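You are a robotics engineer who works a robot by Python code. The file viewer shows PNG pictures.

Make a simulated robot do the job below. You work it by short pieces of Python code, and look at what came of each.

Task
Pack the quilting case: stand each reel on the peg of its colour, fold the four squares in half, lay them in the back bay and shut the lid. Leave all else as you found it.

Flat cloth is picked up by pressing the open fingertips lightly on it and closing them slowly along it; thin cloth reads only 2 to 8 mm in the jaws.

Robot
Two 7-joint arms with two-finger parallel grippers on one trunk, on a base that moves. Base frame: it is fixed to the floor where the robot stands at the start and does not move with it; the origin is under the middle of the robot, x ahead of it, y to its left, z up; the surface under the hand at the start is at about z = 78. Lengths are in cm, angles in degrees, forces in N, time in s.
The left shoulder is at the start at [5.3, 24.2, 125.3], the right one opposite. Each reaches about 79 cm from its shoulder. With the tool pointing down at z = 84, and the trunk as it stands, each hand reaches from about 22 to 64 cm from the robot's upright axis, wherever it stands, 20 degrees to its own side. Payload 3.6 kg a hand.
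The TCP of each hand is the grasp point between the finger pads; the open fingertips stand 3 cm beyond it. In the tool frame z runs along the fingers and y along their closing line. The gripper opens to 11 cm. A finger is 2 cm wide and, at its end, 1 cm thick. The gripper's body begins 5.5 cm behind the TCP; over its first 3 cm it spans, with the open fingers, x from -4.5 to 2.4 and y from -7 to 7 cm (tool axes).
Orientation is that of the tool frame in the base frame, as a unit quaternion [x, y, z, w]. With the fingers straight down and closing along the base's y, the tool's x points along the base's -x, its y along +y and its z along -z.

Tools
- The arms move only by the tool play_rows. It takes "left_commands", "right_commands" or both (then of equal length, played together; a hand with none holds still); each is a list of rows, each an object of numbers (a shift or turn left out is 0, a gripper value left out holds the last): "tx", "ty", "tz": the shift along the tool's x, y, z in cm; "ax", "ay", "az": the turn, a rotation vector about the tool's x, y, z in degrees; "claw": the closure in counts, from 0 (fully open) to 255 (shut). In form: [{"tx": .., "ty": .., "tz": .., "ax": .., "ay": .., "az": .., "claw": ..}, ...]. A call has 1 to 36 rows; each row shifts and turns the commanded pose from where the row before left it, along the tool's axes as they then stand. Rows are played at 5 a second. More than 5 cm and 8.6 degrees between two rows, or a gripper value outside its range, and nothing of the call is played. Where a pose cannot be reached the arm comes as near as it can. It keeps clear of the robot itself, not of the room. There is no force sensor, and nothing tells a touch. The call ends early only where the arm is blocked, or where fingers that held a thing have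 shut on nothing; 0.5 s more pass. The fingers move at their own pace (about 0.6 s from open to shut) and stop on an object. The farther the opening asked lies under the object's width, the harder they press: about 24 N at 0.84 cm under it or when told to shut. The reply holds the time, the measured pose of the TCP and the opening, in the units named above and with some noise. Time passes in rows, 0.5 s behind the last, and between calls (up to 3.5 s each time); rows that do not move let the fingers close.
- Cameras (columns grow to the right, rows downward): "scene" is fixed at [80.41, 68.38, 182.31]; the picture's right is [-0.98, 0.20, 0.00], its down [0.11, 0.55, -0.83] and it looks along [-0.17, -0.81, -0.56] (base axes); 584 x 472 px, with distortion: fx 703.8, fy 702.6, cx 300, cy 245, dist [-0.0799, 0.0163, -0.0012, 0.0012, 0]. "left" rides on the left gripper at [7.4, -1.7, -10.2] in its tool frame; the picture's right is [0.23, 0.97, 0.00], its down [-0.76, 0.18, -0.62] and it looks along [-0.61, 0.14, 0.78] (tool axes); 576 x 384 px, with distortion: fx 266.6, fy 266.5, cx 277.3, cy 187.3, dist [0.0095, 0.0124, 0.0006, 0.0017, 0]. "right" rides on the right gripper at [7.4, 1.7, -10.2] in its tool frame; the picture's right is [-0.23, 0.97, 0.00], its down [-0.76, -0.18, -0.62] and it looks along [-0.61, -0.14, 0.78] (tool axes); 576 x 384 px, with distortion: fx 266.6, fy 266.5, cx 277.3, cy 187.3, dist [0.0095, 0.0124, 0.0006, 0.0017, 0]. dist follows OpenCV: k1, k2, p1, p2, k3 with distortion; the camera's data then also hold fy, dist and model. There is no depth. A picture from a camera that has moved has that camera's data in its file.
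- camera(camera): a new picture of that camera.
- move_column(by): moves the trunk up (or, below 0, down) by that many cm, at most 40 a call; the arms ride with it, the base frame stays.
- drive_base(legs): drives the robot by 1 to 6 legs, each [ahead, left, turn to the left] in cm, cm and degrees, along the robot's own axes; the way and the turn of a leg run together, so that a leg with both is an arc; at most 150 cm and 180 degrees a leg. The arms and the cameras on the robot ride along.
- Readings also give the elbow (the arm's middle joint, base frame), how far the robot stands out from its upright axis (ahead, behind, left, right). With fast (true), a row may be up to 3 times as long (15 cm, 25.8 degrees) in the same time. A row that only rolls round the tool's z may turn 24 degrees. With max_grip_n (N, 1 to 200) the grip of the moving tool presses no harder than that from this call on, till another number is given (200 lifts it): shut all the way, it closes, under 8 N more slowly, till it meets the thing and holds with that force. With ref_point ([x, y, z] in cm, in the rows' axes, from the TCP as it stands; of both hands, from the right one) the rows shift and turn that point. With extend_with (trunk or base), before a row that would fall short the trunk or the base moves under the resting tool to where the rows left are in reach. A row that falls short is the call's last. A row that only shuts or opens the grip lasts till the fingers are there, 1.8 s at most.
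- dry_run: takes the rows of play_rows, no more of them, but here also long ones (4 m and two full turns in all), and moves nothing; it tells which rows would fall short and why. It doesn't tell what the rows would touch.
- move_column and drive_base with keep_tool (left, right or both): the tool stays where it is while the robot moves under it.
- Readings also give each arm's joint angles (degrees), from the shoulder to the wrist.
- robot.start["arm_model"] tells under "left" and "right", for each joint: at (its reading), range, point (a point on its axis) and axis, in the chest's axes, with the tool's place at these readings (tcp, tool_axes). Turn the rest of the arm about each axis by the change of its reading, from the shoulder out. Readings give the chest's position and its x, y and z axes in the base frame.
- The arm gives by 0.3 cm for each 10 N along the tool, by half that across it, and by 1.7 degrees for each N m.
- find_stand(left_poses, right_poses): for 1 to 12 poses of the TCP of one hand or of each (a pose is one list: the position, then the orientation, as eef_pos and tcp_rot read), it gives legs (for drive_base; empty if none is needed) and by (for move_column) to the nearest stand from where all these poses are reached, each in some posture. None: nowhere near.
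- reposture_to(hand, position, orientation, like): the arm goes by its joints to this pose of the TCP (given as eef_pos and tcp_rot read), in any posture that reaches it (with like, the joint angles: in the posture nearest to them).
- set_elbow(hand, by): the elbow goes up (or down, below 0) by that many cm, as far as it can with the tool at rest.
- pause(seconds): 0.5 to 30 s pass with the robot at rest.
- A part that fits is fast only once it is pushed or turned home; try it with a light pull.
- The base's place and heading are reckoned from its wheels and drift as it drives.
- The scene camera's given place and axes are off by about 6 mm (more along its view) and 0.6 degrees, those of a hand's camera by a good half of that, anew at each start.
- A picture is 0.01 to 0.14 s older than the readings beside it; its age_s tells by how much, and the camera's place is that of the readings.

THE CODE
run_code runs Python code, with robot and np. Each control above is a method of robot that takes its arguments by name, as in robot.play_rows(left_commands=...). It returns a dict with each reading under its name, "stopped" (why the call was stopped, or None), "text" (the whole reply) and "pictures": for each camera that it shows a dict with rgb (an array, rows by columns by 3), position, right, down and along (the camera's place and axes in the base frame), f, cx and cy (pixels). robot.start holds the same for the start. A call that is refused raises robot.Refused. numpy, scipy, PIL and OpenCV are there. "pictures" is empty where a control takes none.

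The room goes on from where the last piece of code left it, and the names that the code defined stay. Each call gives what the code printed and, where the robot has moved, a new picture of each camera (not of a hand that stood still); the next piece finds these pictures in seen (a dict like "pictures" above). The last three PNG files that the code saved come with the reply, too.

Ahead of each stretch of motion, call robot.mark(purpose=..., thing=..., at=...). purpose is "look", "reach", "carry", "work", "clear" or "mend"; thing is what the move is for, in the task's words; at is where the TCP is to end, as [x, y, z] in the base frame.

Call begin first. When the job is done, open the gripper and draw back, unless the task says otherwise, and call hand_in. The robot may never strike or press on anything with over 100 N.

Request:
begin()

```text
The code runs in /workdir/runs/start0.
clock: 0.0
left_eef_pos: [34.4, -3.62, 122.22]
left_tcp_rot: [0.002, 1.0, 0.0, 0.002]
left_gripper_width: 11.0
left_joint angles: [130.7, 7.0, -96.7, 99.8, 154.9, -99.8, 119.1]
left_elbow: [31.1, 25.07, 143.2]
right_eef_pos: [41.57, -38.73, 112.2]
right_tcp_rot: [-0.002, 1.0, 0.0, -0.003]
right_gripper_width: 11.0
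right_joint angles: [83.9, 72.0, -65.3, 109.2, 139.7, -131.9, 84.8]
right_elbow: [17.5, -53.01, 124.11]
trunk travel left (down, up): [-36.8, 39.5]
robot x, y, heading: [0.09, 0.33, -0.2]
stands out: [47.0, 27.0, 31.0, 60.0]
chest position: [3.4, -0.02, 125.48]
chest axes: [[0.9956, 0.0, -0.0936], [0.0, 1.0, 0.0002], [0.0936, -0.0002, 0.9956]]
at 0 s; pictures: scene, right, left
```

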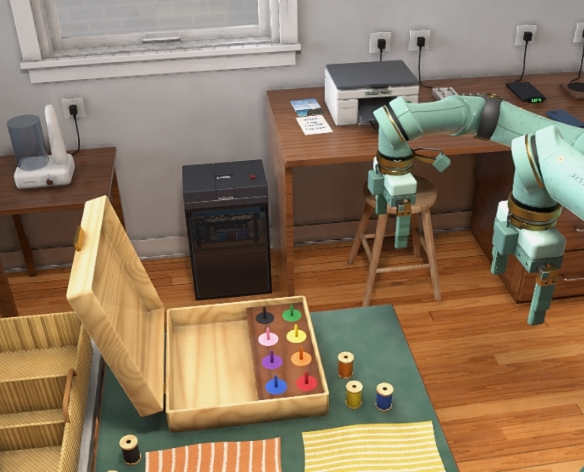

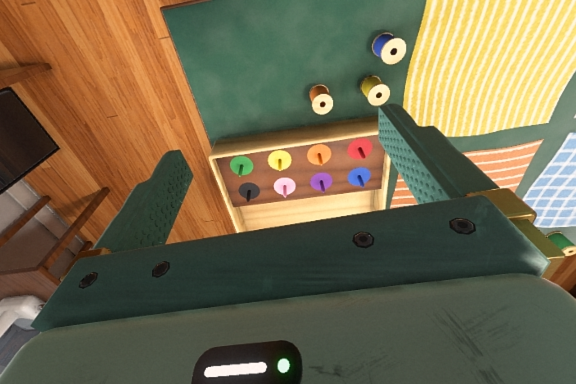

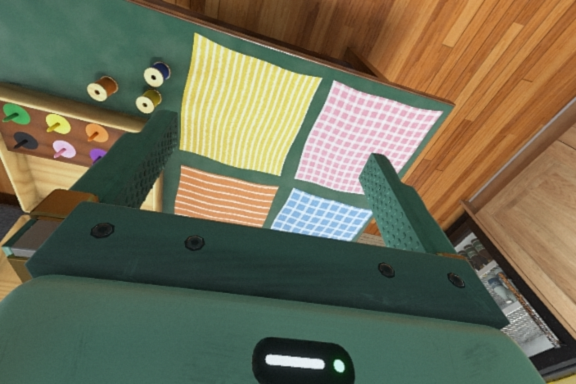

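```python
import numpy as np, cv2
from PIL import Image
S=robot.start
print(S.keys())
for k,v in S['pictures'].items():
    print(k,{a:(b if a!='rgb' else b.shape) for a,b in v.items()})
print(S['arm_model'])
print(S['text'])
def up(p,name,s=3,box=None):
    im=Image.fromarray(p['rgb'])
    if box: im=im.crop(box)
    im=im.resize((im.width*s,im.height*s),Image.LANCZOS); im.save(name)
up(S['pictures']['scene'],'s.png',3,(0,180,584,472))
up(S['pictures']['left'],'l.png',3,(0,0,576,280))
up(S['pictures']['right'],'r.png',3,(100,0,576,280))
```

```text
dict_keys(['stopped', 'text', 'clock', 'left_eef_pos', 'left_tcp_rot', 'left_gripper_width', 'left_joint angles', 'left_elbow', 'right_eef_pos', 'right_tcp_rot', 'right_gripper_width', 'right_joint angles', 'right_elbow', 'trunk travel left (down, up)', 'robot x, y, heading', 'stands out', 'chest position', 'chest axes', 'pictures', 'arm_model'])
scene {'position': array([ 80.41,  68.38, 182.31]), 'right': array([-0.9794,  0.2019,  0.    ]), 'down': array([ 0.1133,  0.5495, -0.8278]), 'along': array([-0.1671, -0.8107, -0.561 ]), 'f': 703.8, 'cx': 300.0, 'cy': 245.0, 'fy': 702.6, 'dist': array([-0.0799,  0.0163, -0.0012,  0.0012,  0.    ]), 'model': 'radial', 'age_s': 0.04, 'rgb': (472, 584, 3)}
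right {'position': array([ 34.39, -37.11, 122.52]), 'right': array([ 2.245e-01,  9.745e-01, -2.000e-04]), 'down': array([ 0.767 , -0.1765,  0.6168]), 'along': array([ 0.601 , -0.1386, -0.7872]), 'f': 266.6, 'cx': 277.3, 'cy': 187.3, 'fy': 266.5, 'dist': array([0.0095, 0.0124, 0.0006, 0.0017, 0.    ]), 'model': 'radial', 'age_s': 0.014, 'rgb': (384, 576, 3)}
left {'position': array([ 26.92,  -5.31, 132.36]), 'right': array([-0.2227,  0.9749,  0.0016]), 'down': array([0.7607, 0.1728, 0.6258]), 'along': array([ 0.6098,  0.1406, -0.78  ]), 'f': 266.6, 'cx': 277.3, 'cy': 187.3, 'fy': 266.5, 'dist': array([0.0095, 0.0124, 0.0006, 0.0017, 0.    ]), 'model': 'radial', 'age_s': 0.024, 'rgb': (384, 576, 3)}
{'left': {'at': [130.65, 7.03, -96.68, 99.83, 154.88, -99.83, 119.07], 'range': [[-66.0, 170.0], [-23.0, 147.0], [-147.0, 147.0], [2.0, 144.0], [-164.0, 164.0], [-164.0, 164.0], [-172.0, 172.0]], 'point': [[1.94, 17.39, 0.02], [1.94, 24.2, 0.02], [8.99, 25.34, 6.07], [25.92, 25.15, 20.17], [28.5, 15.86, 20.93], [29.23, -3.57, 18.6], [29.77, -3.57, 13.12]], 'axis': [[0.0, -1.0, 0.0002], [-0.6518, 0.0002, 0.7584], [-0.7527, -0.1225, -0.6469], [0.6366, 0.1153, -0.7625], [-0.037, 0.9922, 0.1191], [-0.8008, 0.4234, 0.4237], [-0.0981, 0.0, 0.9952]], 'slides': [False, False, False, False, False, False, False], 'tcp': [31.09, -3.57, -0.31], 'tool_axes': [[-0.9952, 0.0035, -0.0981], [0.0035, 1.0, 0.0003], [0.0981, 0.0, -0.9952]]}, 'right': {'at': [83.93, 71.95, -65.3, 109.22, 139.7, -131.91, 84.75], 'range': [[-66.0, 170.0], [-23.0, 147.0], [-147.0, 147.0], [2.0, 144.0], [-164.0, 164.0], [-164.0, 164.0], [-172.0, 172.0]], 'point': [[1.94, -17.34, 0.03], [1.94, -24.15, 0.03], [4.83, -33.04, -0.28], [14.19, -52.99, -0.04], [22.83, -50.0, 3.11], [37.54, -38.67, 9.32], [38.02, -38.67, 3.84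]], 'axis': [[0.0, -1.0, 0.0002], [-0.1053, -0.0002, -0.9944], [0.3081, -0.9508, -0.0324], [-0.2995, -0.1293, 0.9453], [0.7512, 0.5789, 0.3171], [0.903, -0.0761, -0.423], [0.0873, -0.0005, -0.9962]], 'slides': [False, False, False, False, False, False, False], 'tcp': [39.2, -38.68, -9.61], 'tool_axes': [[-0.9962, -0.0039, -0.0872], [-0.0039, 1.0, -0.0009], [0.0873, -0.0005, -0.9962]]}}
clock: 0.0
left_eef_pos: [34.4, -3.62, 122.22]
left_tcp_rot: [0.002, 1.0, 0.0, 0.002]
left_gripper_width: 11.0
left_joint angles: [130.7, 7.0, -96.7, 99.8, 154.9, -99.8, 119.1]
left_elbow: [31.1, 25.07, 143.2]
right_eef_pos: [41.57, -38.73, 112.2]
right_tcp_rot: [-0.002, 1.0, 0.0, -0.003]
right_gripper_width: 11.0
right_joint angles: [83.9, 72.0, -65.3, 109.2, 139.7, -131.9, 84.8]
right_elbow: [17.5, -53.01, 124.11]
trunk travel left (down, up): [-36.8, 39.5]
robot x, y, heading: [0.09, 0.33, -0.2]
stands out: [47.0, 27.0, 31.0, 60.0]
chest position: [3.4, -0.02, 125.48]
chest axes: [[0.9956, 0.0, -0.0936], [0.0, 1.0, 0.0002], [0.0936, -0.0002, 0.9956]]
at 0 s; pictures: s.png, l.png, r.png
```

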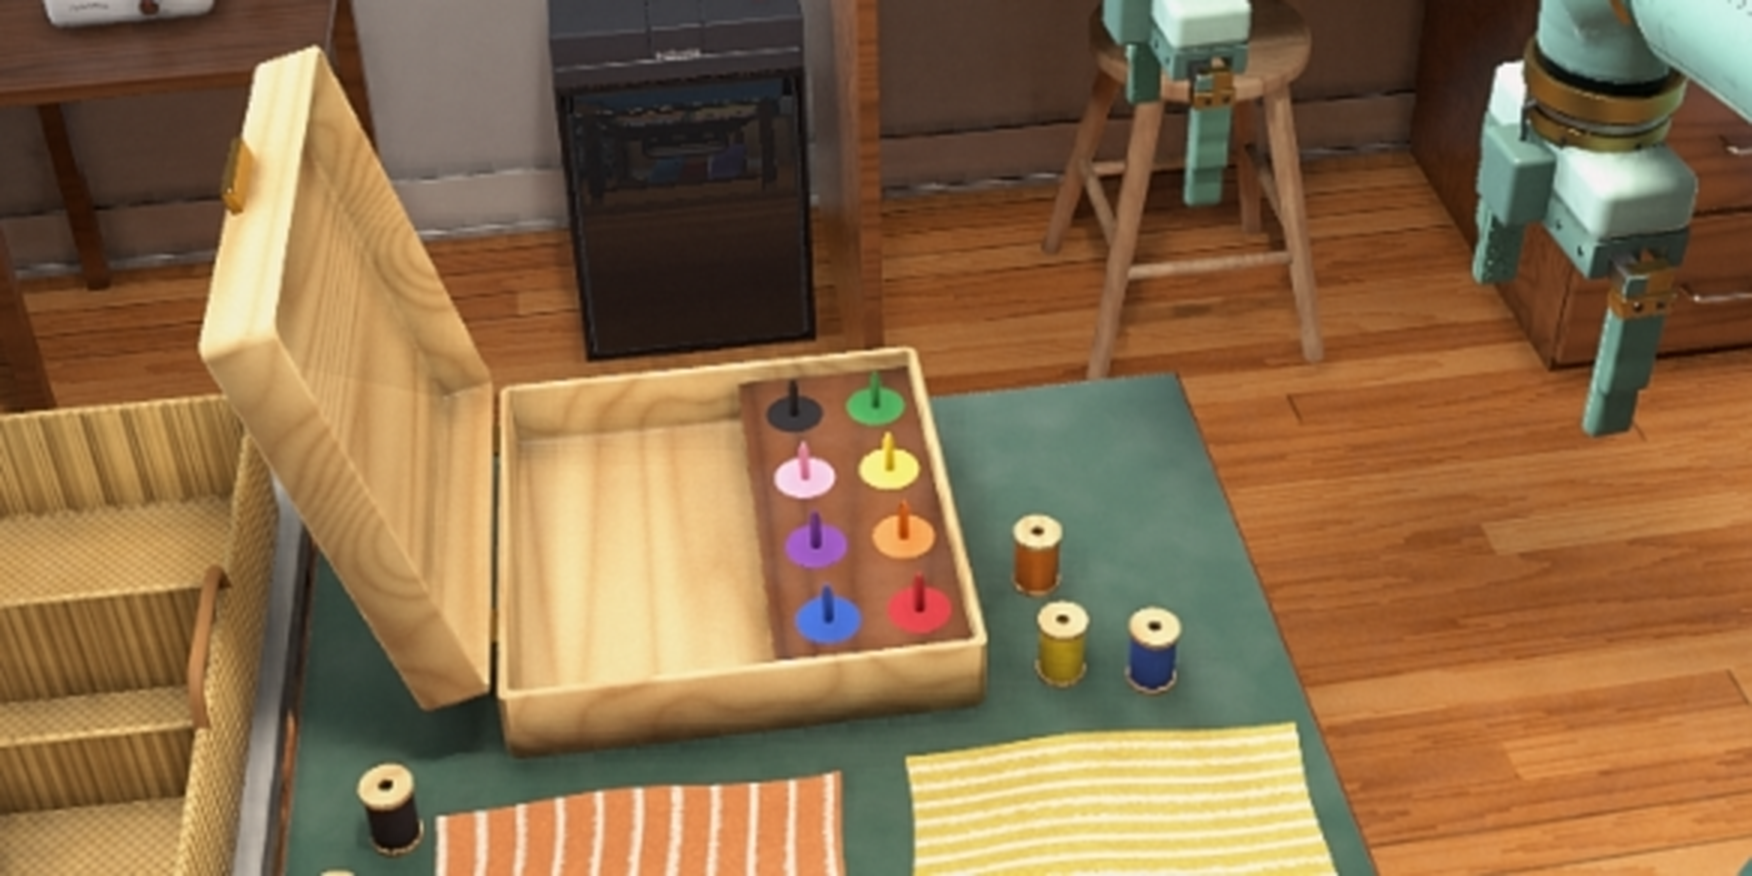

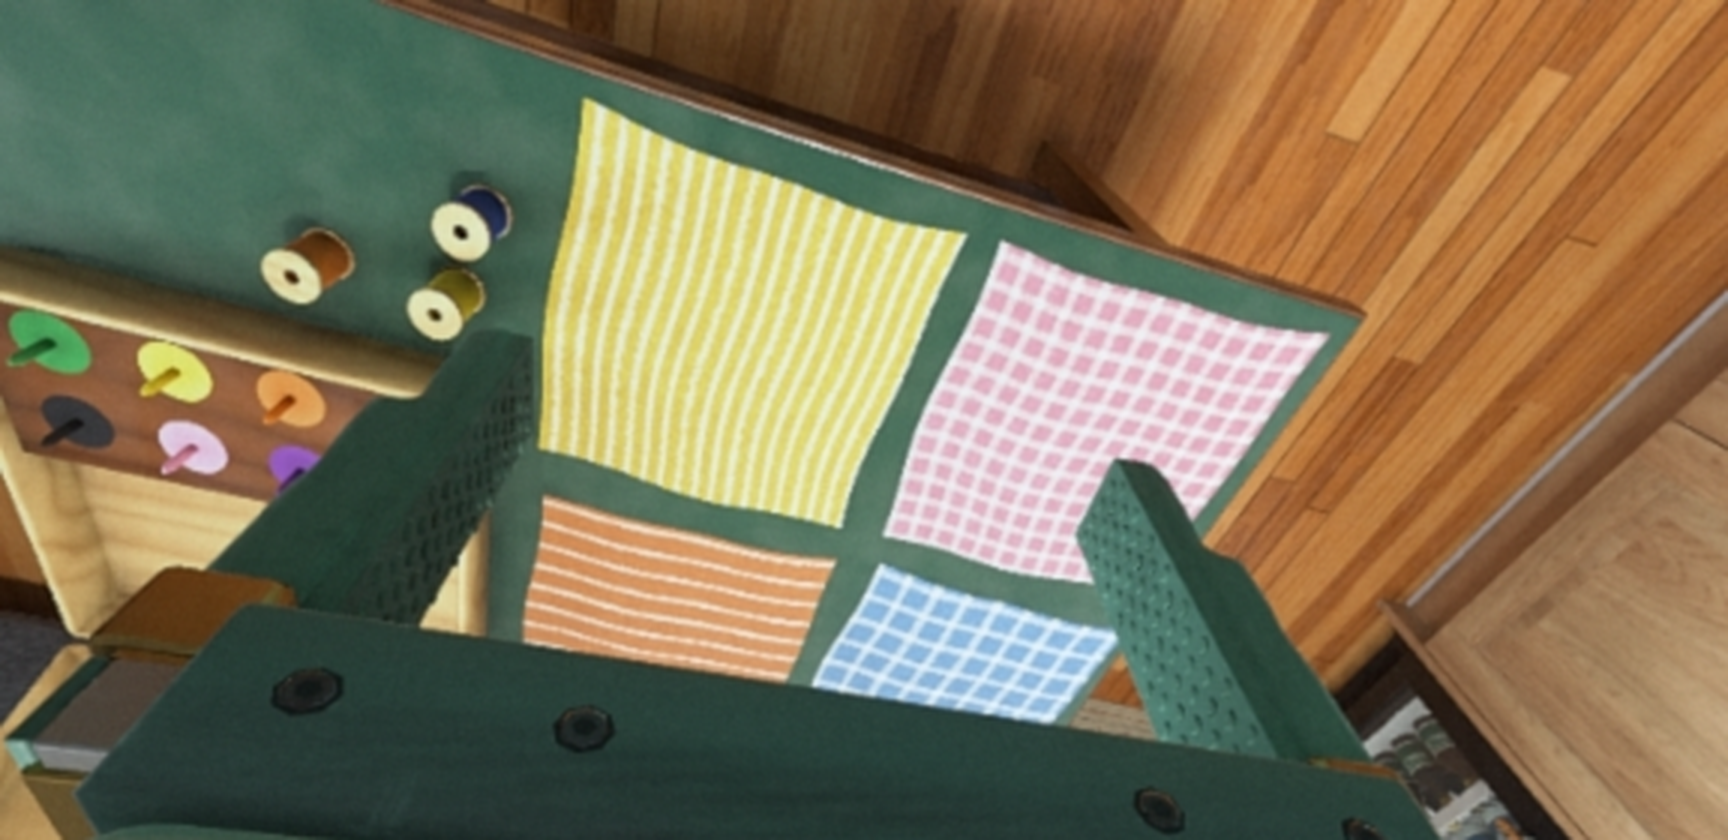

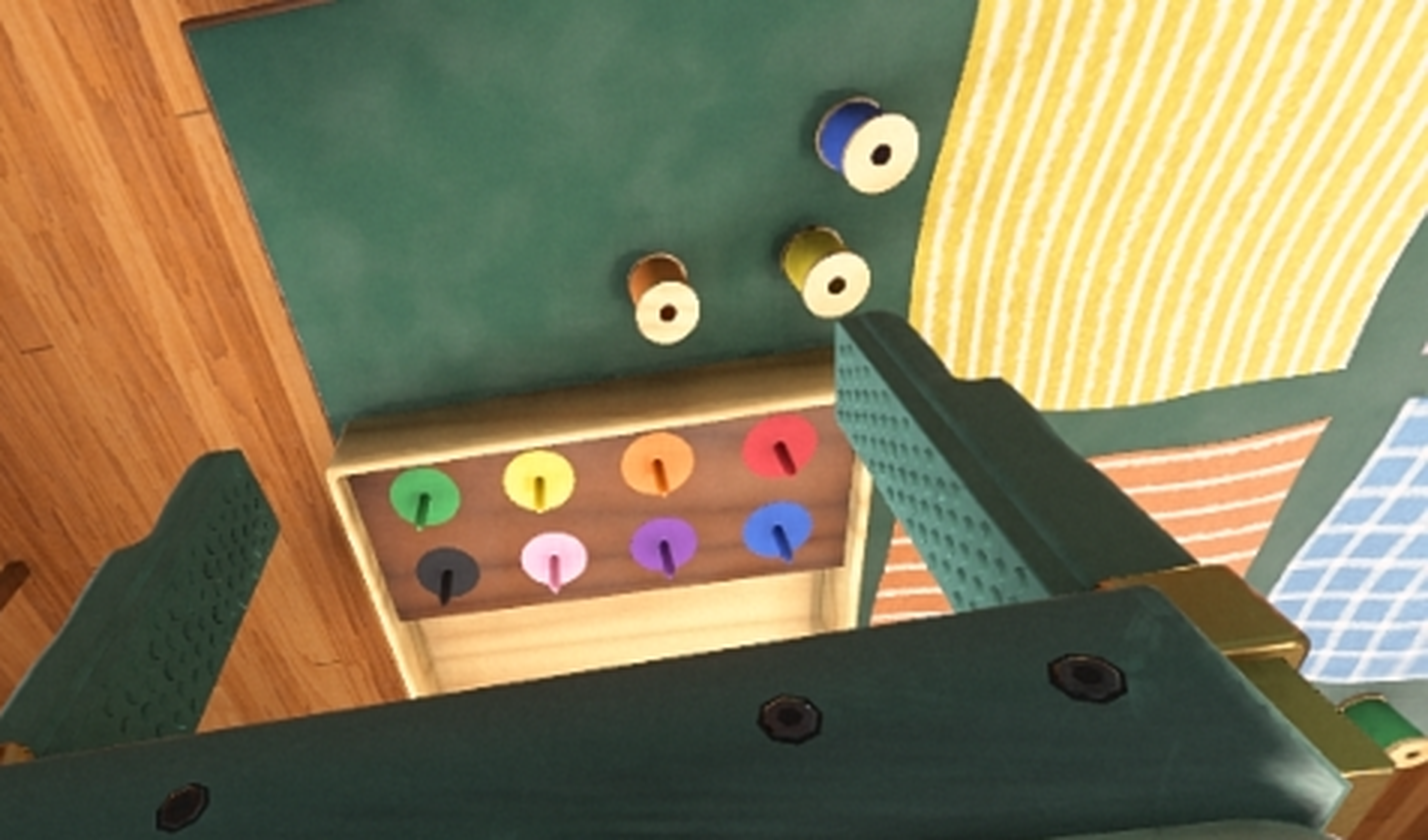

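```python
from scipy.spatial.transform import Rotation as Rot, Slerp
def Kof(p): return np.array([[p['f'],0,p['cx']],[0,p.get('fy',p['f']),p['cy']],[0,0,1.]])
def Rof(p):
    R=np.array([p['right'],p['down'],p['along']],float)
    u,s,vt=np.linalg.svd(R); return u@vt
def ray(p,uv):
    n=cv2.undistortPoints(np.array(uv,float).reshape(-1,1,2),Kof(p),np.array(p['dist'],float)).reshape(-1,2)
    d=np.c_[n,np.ones(len(n))]@Rof(p)
    return d/np.linalg.norm(d,axis=1,keepdims=True)
def onz(p,uv,z):
    d=ray(p,uv); o=np.array(p['position'],float)
    r=o+d*((z-o[2])/d[:,2])[:,None]
    return r[0] if len(r)==1 else r
def proj(p,X):
    X=np.array(X,float).reshape(-1,3)
    c=(X-p['position'])@Rof(p).T
    x=c[:,0]/c[:,2];y=c[:,1]/c[:,2]
    k1,k2,p1,p2,k3=p['dist']; r2=x*x+y*y
    rad=1+k1*r2+k2*r2**2+k3*r2**3
    xd=x*rad+2*p1*x*y+p2*(r2+2*x*x); yd=y*rad+p1*(r2+2*y*y)+2*p2*x*y
    K=Kof(p)
    uv=np.c_[K[0,0]*xd+K[0,2],K[1,1]*yd+K[1,2]]
    uv[(c[:,2]<=0)|(r2>4)]=-1e4
    return uv
def tri(obs):
    A=np.zeros((3,3));b=np.zeros(3);L=[]
    for p,uv in obs:
        d=ray(p,uv)[0];o=np.array(p['position']);M=np.eye(3)-np.outer(d,d);A+=M;b+=M@o;L.append((M,o))
    X=np.linalg.solve(A,b)
    return X.round(2),[round(float(np.linalg.norm(M@(X-o))),2) for M,o in L]
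def ortho(p,name,z=78,xr=(15,105),yr=(-65,45),s=12,grid=5):
    # image: up=+x, left=+y
    xs=np.arange(xr[1],xr[0],-1/s); ys=np.arange(yr[1],yr[0],-1/s)
    X,Y=np.meshgrid(xs,ys,indexing='ij')
    uv=proj(p,np.c_[X.ravel(),Y.ravel(),np.full(X.size,z)]).astype(np.float32)
    im=cv2.remap(p['rgb'],uv[:,0].reshape(X.shape),uv[:,1].reshape(X.shape),cv2.INTER_CUBIC)
    im=np.ascontiguousarray(im)
    if grid:
        ov=im.copy()
        for x in np.arange(np.ceil(xr[0]/grid)*grid,xr[1],grid):
            r=int(round((xr[1]-x)*s)); cv2.line(ov,(0,r),(im.shape[1],r),(255,255,255),1)
        for y in np.arange(np.ceil(yr[0]/grid)*grid,yr[1],grid):
            c=int(round((yr[1]-y)*s)); cv2.line(ov,(c,0),(c,im.shape[0]),(255,255,255),1)
        im=cv2.addWeighted(ov,0.35,im,0.65,0)
        for x in np.arange(np.ceil(xr[0]/grid)*grid,xr[1],grid):
            r=int(round((xr[1]-x)*s)); cv2.putText(im,'%g'%x,(2,r-2),0,0.45,(255,0,255),1,cv2.LINE_AA)
        for y in np.arange(np.ceil(yr[0]/grid)*grid,yr[1],grid):
            c=int(round((yr[1]-y)*s)); cv2.putText(im,'%g'%y,(c+2,12),0,0.45,(255,0,255),1,cv2.LINE_AA)
    if name: Image.fromarray(im).save(name)
    return im
P0=S['pictures']
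for k in P0: ortho(P0[k],'o_%s.png'%k)
sc,L0,R0=P0['scene'],P0['left'],P0['right']
def f_s(u,v): return ((u+.5)/3-.5,(v+.5)/3-.5+180)
def f_l(u,v): return ((u+.5)/3-.5,(v+.5)/3-.5)
def f_r(u,v): return ((u+.5)/3-.5+100,(v+.5)/3-.5)
for n,a,b,c in [('orange',(1037,531),(291,276),(667,313)),('yellow',(1062,619),(434,315),(836,285)),('blue',(1154,626),(460,232),(881,154))]:
    print(n,tri([(sc,f_s(*a)),(L0,f_l(*b)),(R0,f_r(*c))]),tri([(L0,f_l(*b)),(R0,f_r(*c))]))
print('yellow corner',tri([(sc,f_s(907,757)),(L0,f_l(540,448))]),tri([(sc,f_s(1296,724)),(L0,f_l(585,98))]))
print('ycorner',tri([(L0,f_l(842,526)),(R0,f_r(1347,368))]),tri([(L0,f_l(836,560)),(R0,f_r(1330,419))]))
print('table corner',tri([(sc,f_s(1176,374)),(R0,f_r(187,28))]))
print('case corner',tri([(sc,f_s(915,349)),(R0,f_r(329,469))]))
for n,a,b,c in [('green',(875,406),(50,342),(424,496)),('yellow',(889,468),(175,372),(539,481)),('orange',(903,536),(291,399),(657,463)),('black',(794,412),(78,421),(448,572)),('pink',(804,477),(193,446),(554,558))]:
    print(n,tri([(sc,f_s(*a)),(L0,f_l(*b)),(R0,f_r(*c))]))
```

```text
orange (array([ 50.4 , -33.6 ,  83.16]), [0.49, 0.41, 0.32]) (array([ 50.83, -33.85,  82.72]), [0.21, 0.21])
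yellow (array([ 50.94, -25.37,  83.08]), [0.56, 0.47, 0.3]) (array([ 51.32, -25.55,  82.8 ]), [0.25, 0.25])
blue (array([ 45.37, -23.48,  83.09]), [0.61, 0.46, 0.33]) (array([ 45.75, -23.65,  82.79]), [0.22, 0.22])
yellow corner (array([ 62.19, -19.69,  78.99]), [0.5, 0.5]) (array([ 37.53, -16.95,  79.33]), [0.61, 0.61])
ycorner (array([65.1 ,  4.31, 78.06]), [0.19, 0.19]) (array([68.6 ,  4.62, 78.13]), [0.27, 0.27])
table corner (array([ 33.88, -53.02,  78.71]), [0.39, 0.39])
case corner (array([ 54.4 , -53.26,  84.31]), [0.18, 0.18])
green (array([ 58.41, -48.97,  83.05]), [0.32, 0.43, 0.29])
yellow (array([ 58.83, -42.09,  83.07]), [0.39, 0.43, 0.29])
orange (array([ 59.27, -35.26,  82.91]), [0.42, 0.46, 0.29])
black (array([ 64.28, -49.32,  83.06]), [0.2, 0.38, 0.26])
pink (array([ 64.76, -42.53,  82.88]), [0.32, 0.41, 0.25])
at 0 s; pictures: o_scene.png, o_right.png, o_left.png
```

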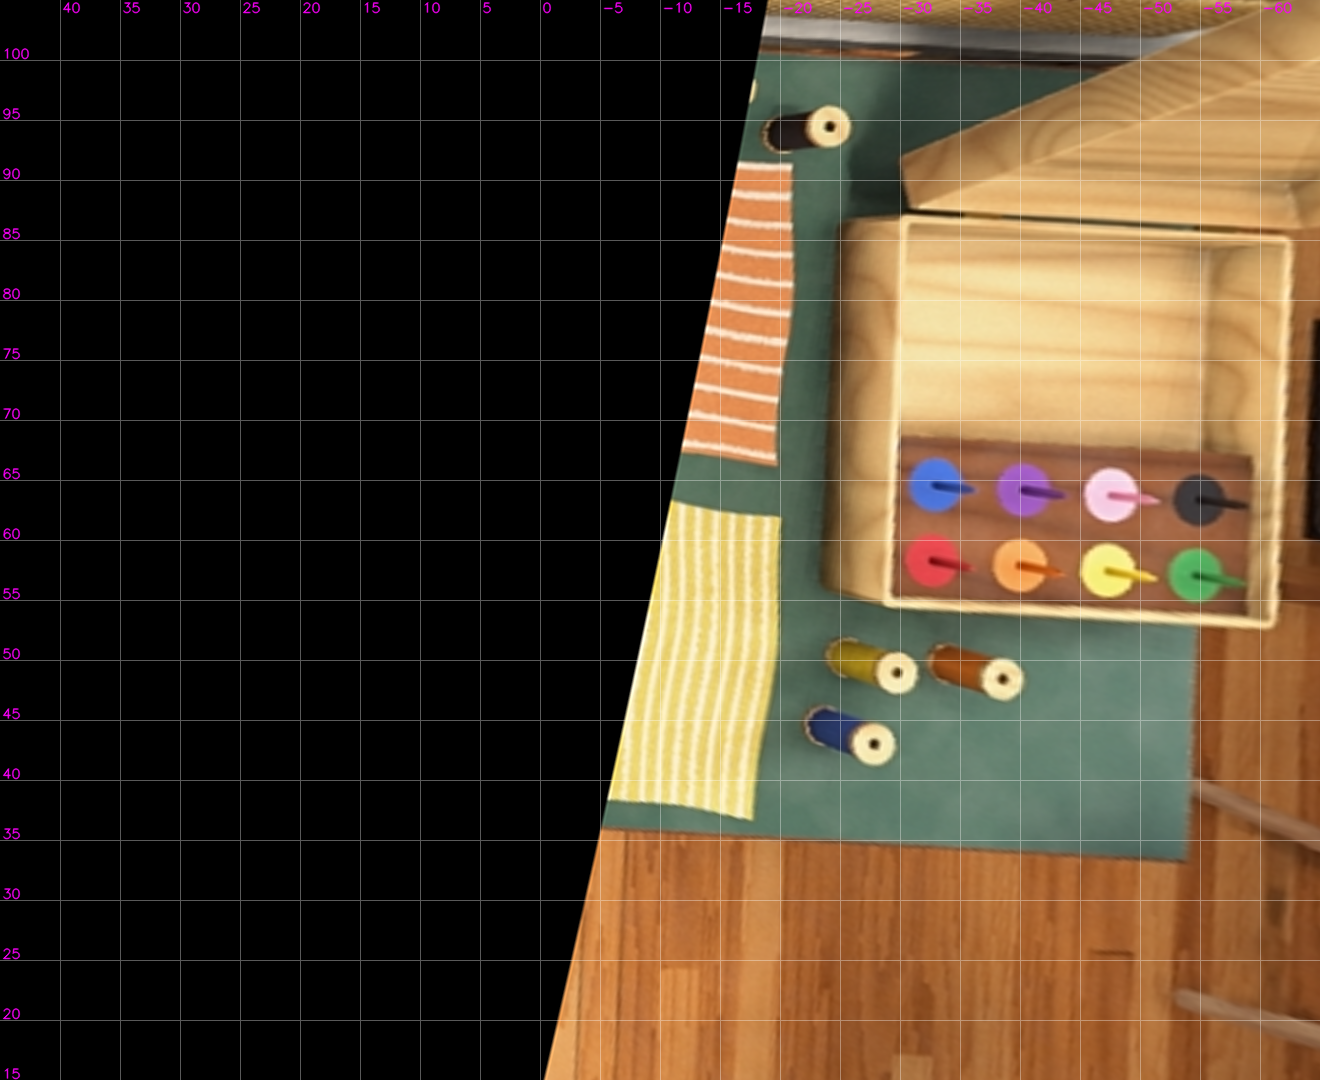

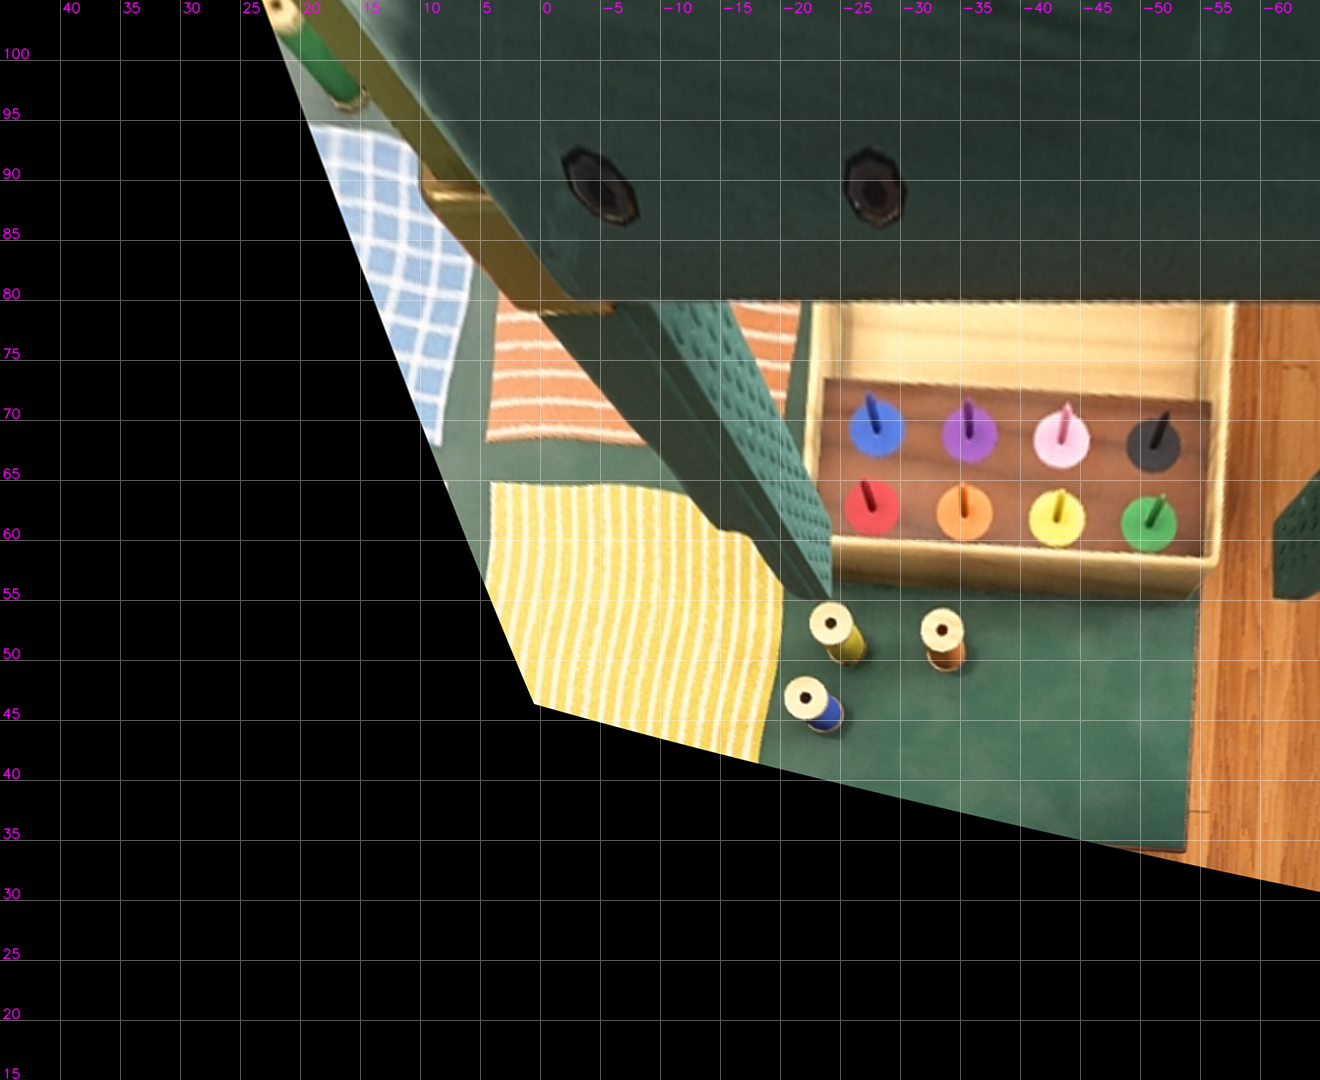

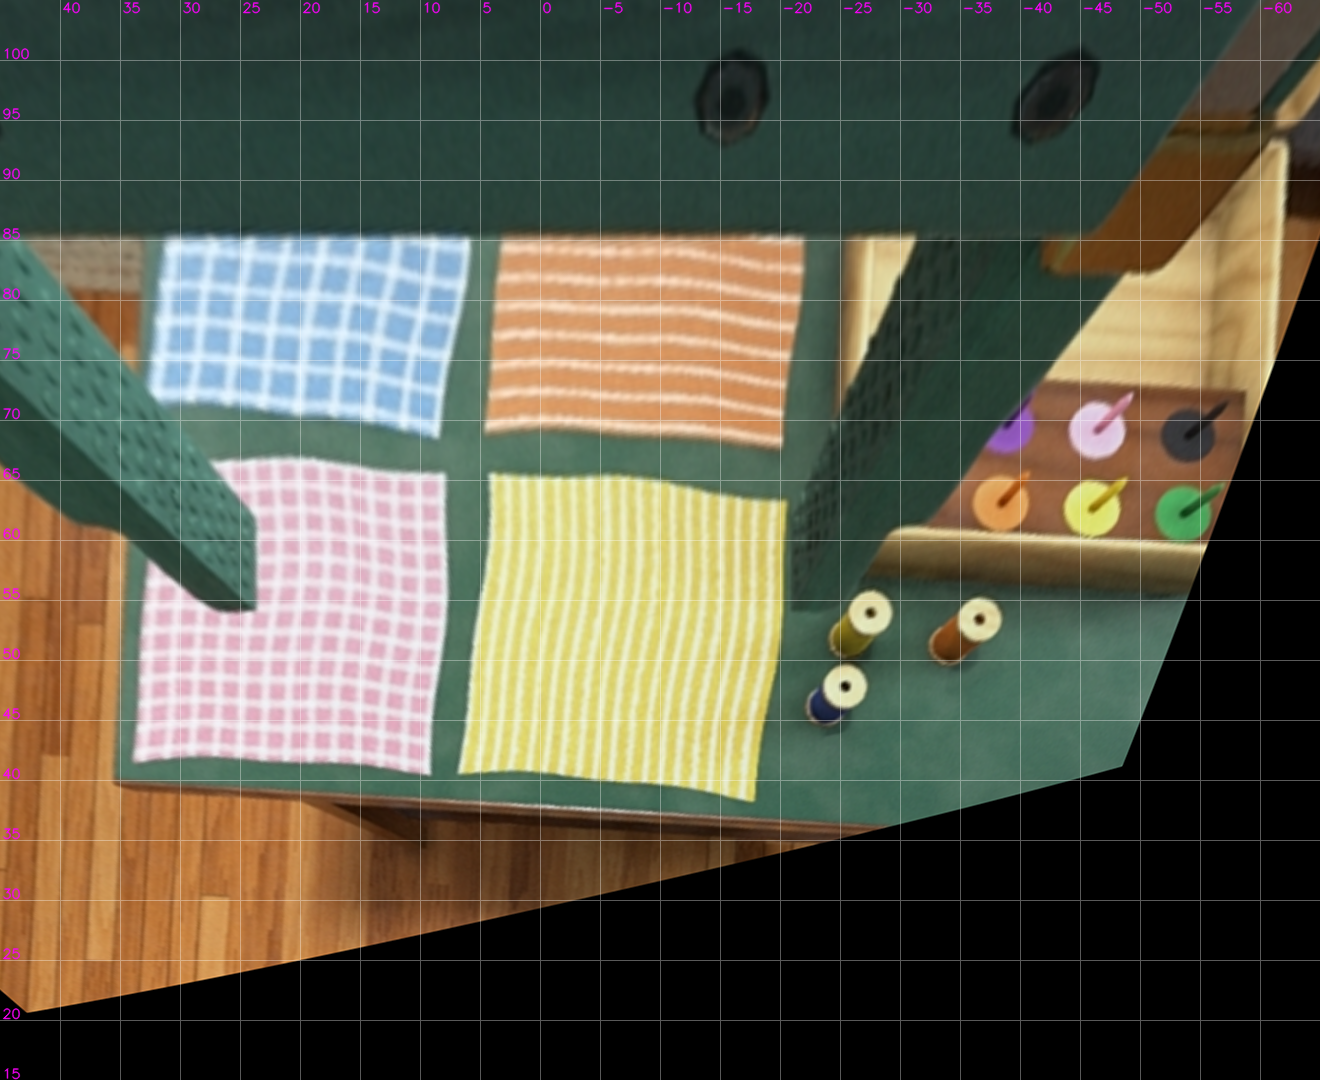

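```python
def Rtool(yaw=0,pitch=0,roll=0):
    # down-pointing; yaw about base z (deg), pitch>0: fingers point ahead (tilt in the yawed frame), 
    base=Rot.from_quat([0,1,0,0])
    return Rot.from_euler('z',yaw,degrees=True)*Rot.from_euler('y',-pitch,degrees=True)*Rot.from_euler('x',roll,degrees=True)*base
print(Rtool(0,30).as_matrix().round(2))
def pose(p,R): return [float(x) for x in p]+[float(x) for x in R.as_quat()]
for nm,kw in [('black0',dict(right_poses=[pose([94,-20,83],Rtool(0,0))])),('black40',dict(right_poses=[pose([94,-20,82],Rtool(0,40))])),('black60',dict(right_poses=[pose([94,-20,82],Rtool(0,60))])),
              ('green40',dict(left_poses=[pose([97,16,82],Rtool(0,40))])),
              ('bay',dict(left_poses=[pose([83,-30,83],Rtool(-90,0))],right_poses=[pose([83,-48,83],Rtool(90,0))])),
              ('pegs',dict(right_poses=[pose([65,-49,88],Rtool(0,0)),pose([65,-28,88],Rtool(0,0)),pose([45,-23,83],Rtool(0,0))]))]:
    try:
        r=robot.find_stand(**kw); print(nm,r['text'])
    except Exception as e: print(nm,'ERR',e)
r=robot.dry_run(right_commands=[dict(tx=-52,ty=18,tz=29)]); print(r['text'])
r=robot.dry_run(right_commands=[dict(tx=-24,ty=-10,tz=25)]); print(r['text'])
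up(sc,'s.png',3,(300,80,584,340))
```

```text
[[-0.87  0.    0.5 ]
 [ 0.    1.    0.  ]
 [-0.5   0.   -0.87]]
black0 legs: [[15.0, -15.0, 0.0], [0.0, 0.0, 60.0]]
by: -20.0
black40 legs: [[7.5, 0.0, 0.0], [0.0, 0.0, 30.0]]
by: -30.0
black60 legs: [[7.5, 0.0, 0.0], [0.0, 0.0, 15.0]]
by: -30.0
green40 legs: [[15.0, 0.0, 0.0], [0.0, 0.0, -30.0]]
by: -20.0
bay legs: [[75.0, -82.5, 0.0], [0.0, 0.0, 60.0]]
by: -10.0
pegs legs: [[7.5, -7.5, 0.0]]
by: -20.0
right hand would fall short: row 1 (row 1: the arm is stretched; short by 34.3 cm and 0.0 degrees; no clear posture reaches the last pose from here; it does with the base 30.0 cm ahead and 0.0 to the left and the trunk moved by -15.0; with extend_with the robot looks for a place from which the rows are in reach)
right hand would fall short: row 1 (row 1: the arm is stretched; short by 8.5 cm and 0.0 degrees; the last pose is in reach with the trunk moved by -30.0 cm; with extend_with the robot looks for a place from which the rows are in reach)
at 0 s; pictures: scene, s.png
```

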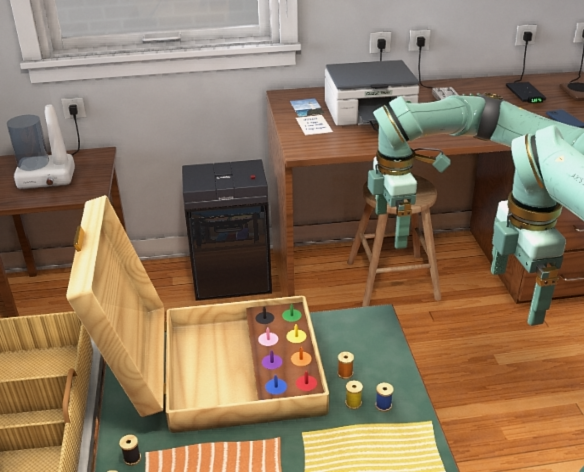

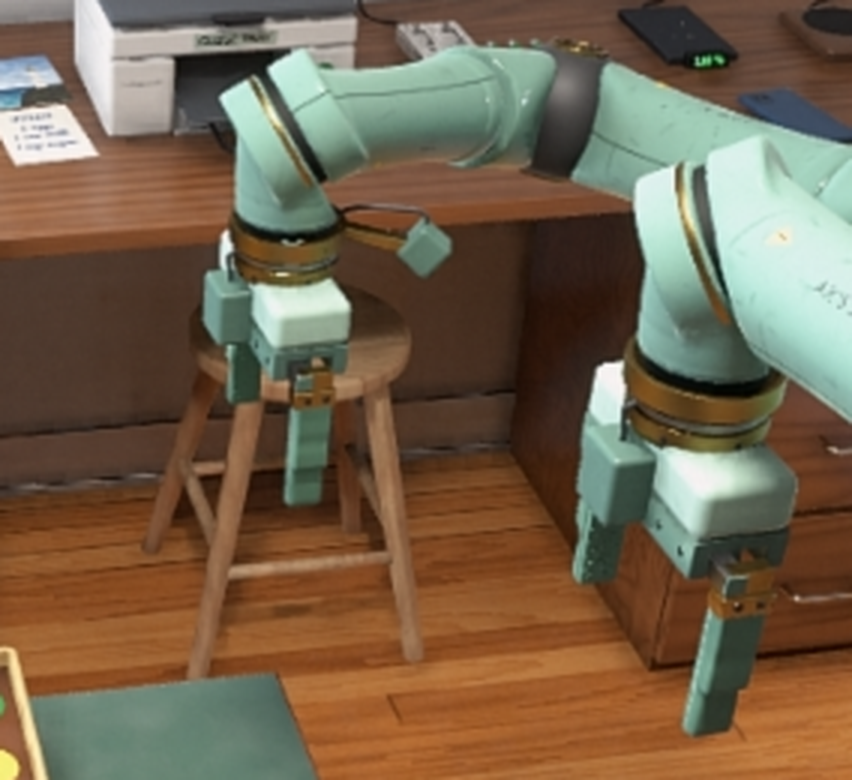

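```python
import time
t0=time.time()
for c in (10,-10,-25,-40):
  for x in (90,96,102,108):
    r=robot.find_stand(left_poses=[pose([x,c+22,83],Rtool(0,45))],right_poses=[pose([x,c-22,83],Rtool(0,45))])
    print(c,x,r['text'].replace('\n',' '),round(time.time()-t0))
```

```text
10 90 legs: [[15.0, 7.5, 0.0]] by: -20.0 0
10 96 legs: [[15.0, 7.5, 0.0]] by: -20.0 0
10 102 legs: [[60.0, 67.5, 0.0], [0.0, 0.0, -30.0]] by: -30.0 0
10 108 legs: [[67.5, 67.5, 0.0], [0.0, 0.0, -30.0]] by: -30.0 1
-10 90 legs: [[15.0, -7.5, 0.0]] by: -20.0 1
-10 96 legs: [[15.0, -7.5, 0.0]] by: -20.0 1
-10 102 legs: None by: None 1
-10 108 legs: None by: None 1
-25 90 legs: [[15.0, -22.5, 0.0]] by: -20.0 1
-25 96 legs: [[15.0, -22.5, 0.0]] by: -20.0 2
-25 102 legs: None by: None 2
-25 108 legs: None by: None 2
-40 90 legs: [[15.0, -37.5, 0.0]] by: -20.0 2
-40 96 legs: [[60.0, -82.5, 0.0], [0.0, 0.0, 15.0]] by: -10.0 2
-40 102 legs: [[67.5, -82.5, 0.0], [0.0, 0.0, 15.0]] by: -10.0 2
-40 108 legs: [[75.0, -82.5, 0.0], [0.0, 0.0, 15.0]] by: -10.0 2
at 0 s; pictures: scene
```

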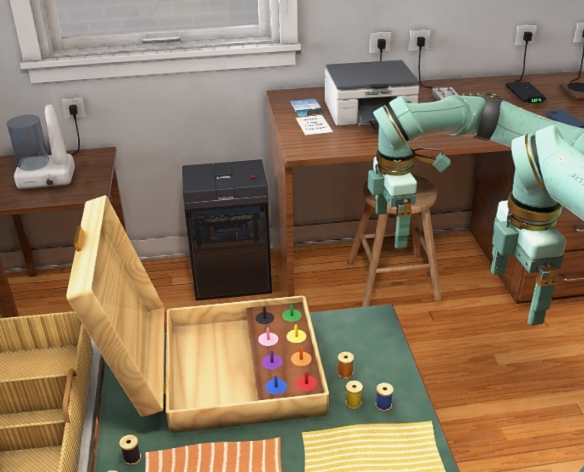

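```python
ST={'r':S}
LOG=[]
def keep(r,tag=''):
    ST['r']=r
    if r.get('stopped'): print('STOPPED',r['stopped'])
    return r
def cur(h,r=None):
    r=r or ST['r']; return np.array(r[h+'_eef_pos'],float),Rot.from_quat(r[h+'_tcp_rot'])
def leg_to(x,y,hd):
    bx,by,bh=ST['r']['robot x, y, heading']
    c,s=np.cos(np.radians(bh)),np.sin(np.radians(bh))
    d=np.array([[c,s],[-s,c]])@np.array([x-bx,y-by]); th=np.radians(hd-bh)
    if abs(th)>1e-4:
        V=np.array([[np.sin(th),-(1-np.cos(th))],[1-np.cos(th),np.sin(th)]])/th
        d=np.linalg.solve(V,d)
    return [float(round(d[0],2)),float(round(d[1],2)),float(round(hd-bh,2))]
lg=leg_to(15.8,-9,-3.6);print(lg)
robot.mark(purpose='reach',thing='reels',at=[55,-50,112])
r=keep(robot.drive_base(legs=[lg]));print(r['text']);print(r['pictures'].keys())
```

```text
[16.01, -8.81, -3.4]
clock: 2.8
left_eef_pos: [49.95, -14.89, 122.24]
left_tcp_rot: [0.032, 0.999, 0.0, 0.002]
left_gripper_width: 11.0
left_joint angles: [130.7, 7.0, -96.7, 99.8, 155.0, -99.9, 119.1]
left_elbow: [48.39, 14.0, 143.21]
right_eef_pos: [55.0, -50.33, 112.17]
right_tcp_rot: [0.028, 1.0, 0.0, -0.004]
right_gripper_width: 11.0
right_joint angles: [84.0, 71.9, -65.3, 109.2, 139.8, -131.9, 84.8]
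right_elbow: [30.12, -63.12, 124.11]
trunk travel left (down, up): [-36.8, 39.5]
robot x, y, heading: [15.82, -8.89, -3.7]
stands out: [47.0, 32.0, 31.0, 60.0]
chest position: [19.26, -9.43, 125.49]
chest axes: [[0.9938, -0.0603, -0.0939], [0.0606, 0.9982, 0.0005], [0.0937, -0.0061, 0.9956]]
dict_keys([])
at 3 s; pictures: scene, right, left
```

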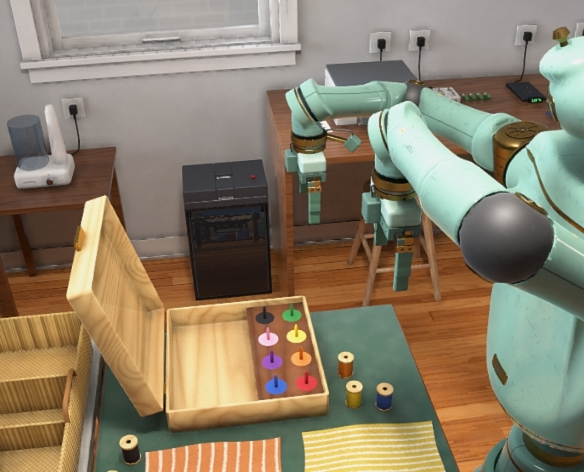

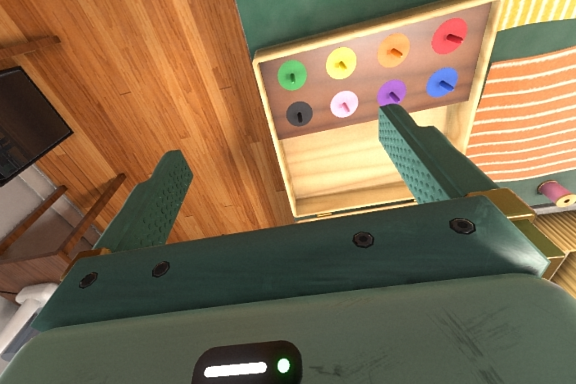

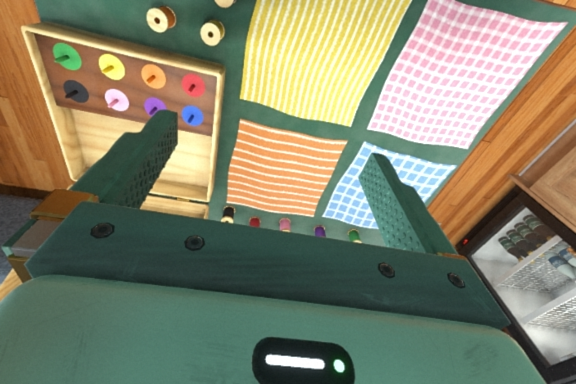

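```python
P1=dict(seen)
ortho(P1['left'],'o_left.png',xr=(30,110),yr=(-65,45))
ortho(P1['right'],'o_right.png',xr=(45,110),yr=(-65,5),s=16)
up(P1['left'],'l.png',6,(190,170,420,260))
```

```text
at 3 s; pictures: o_left.png, o_right.png, l.png
```

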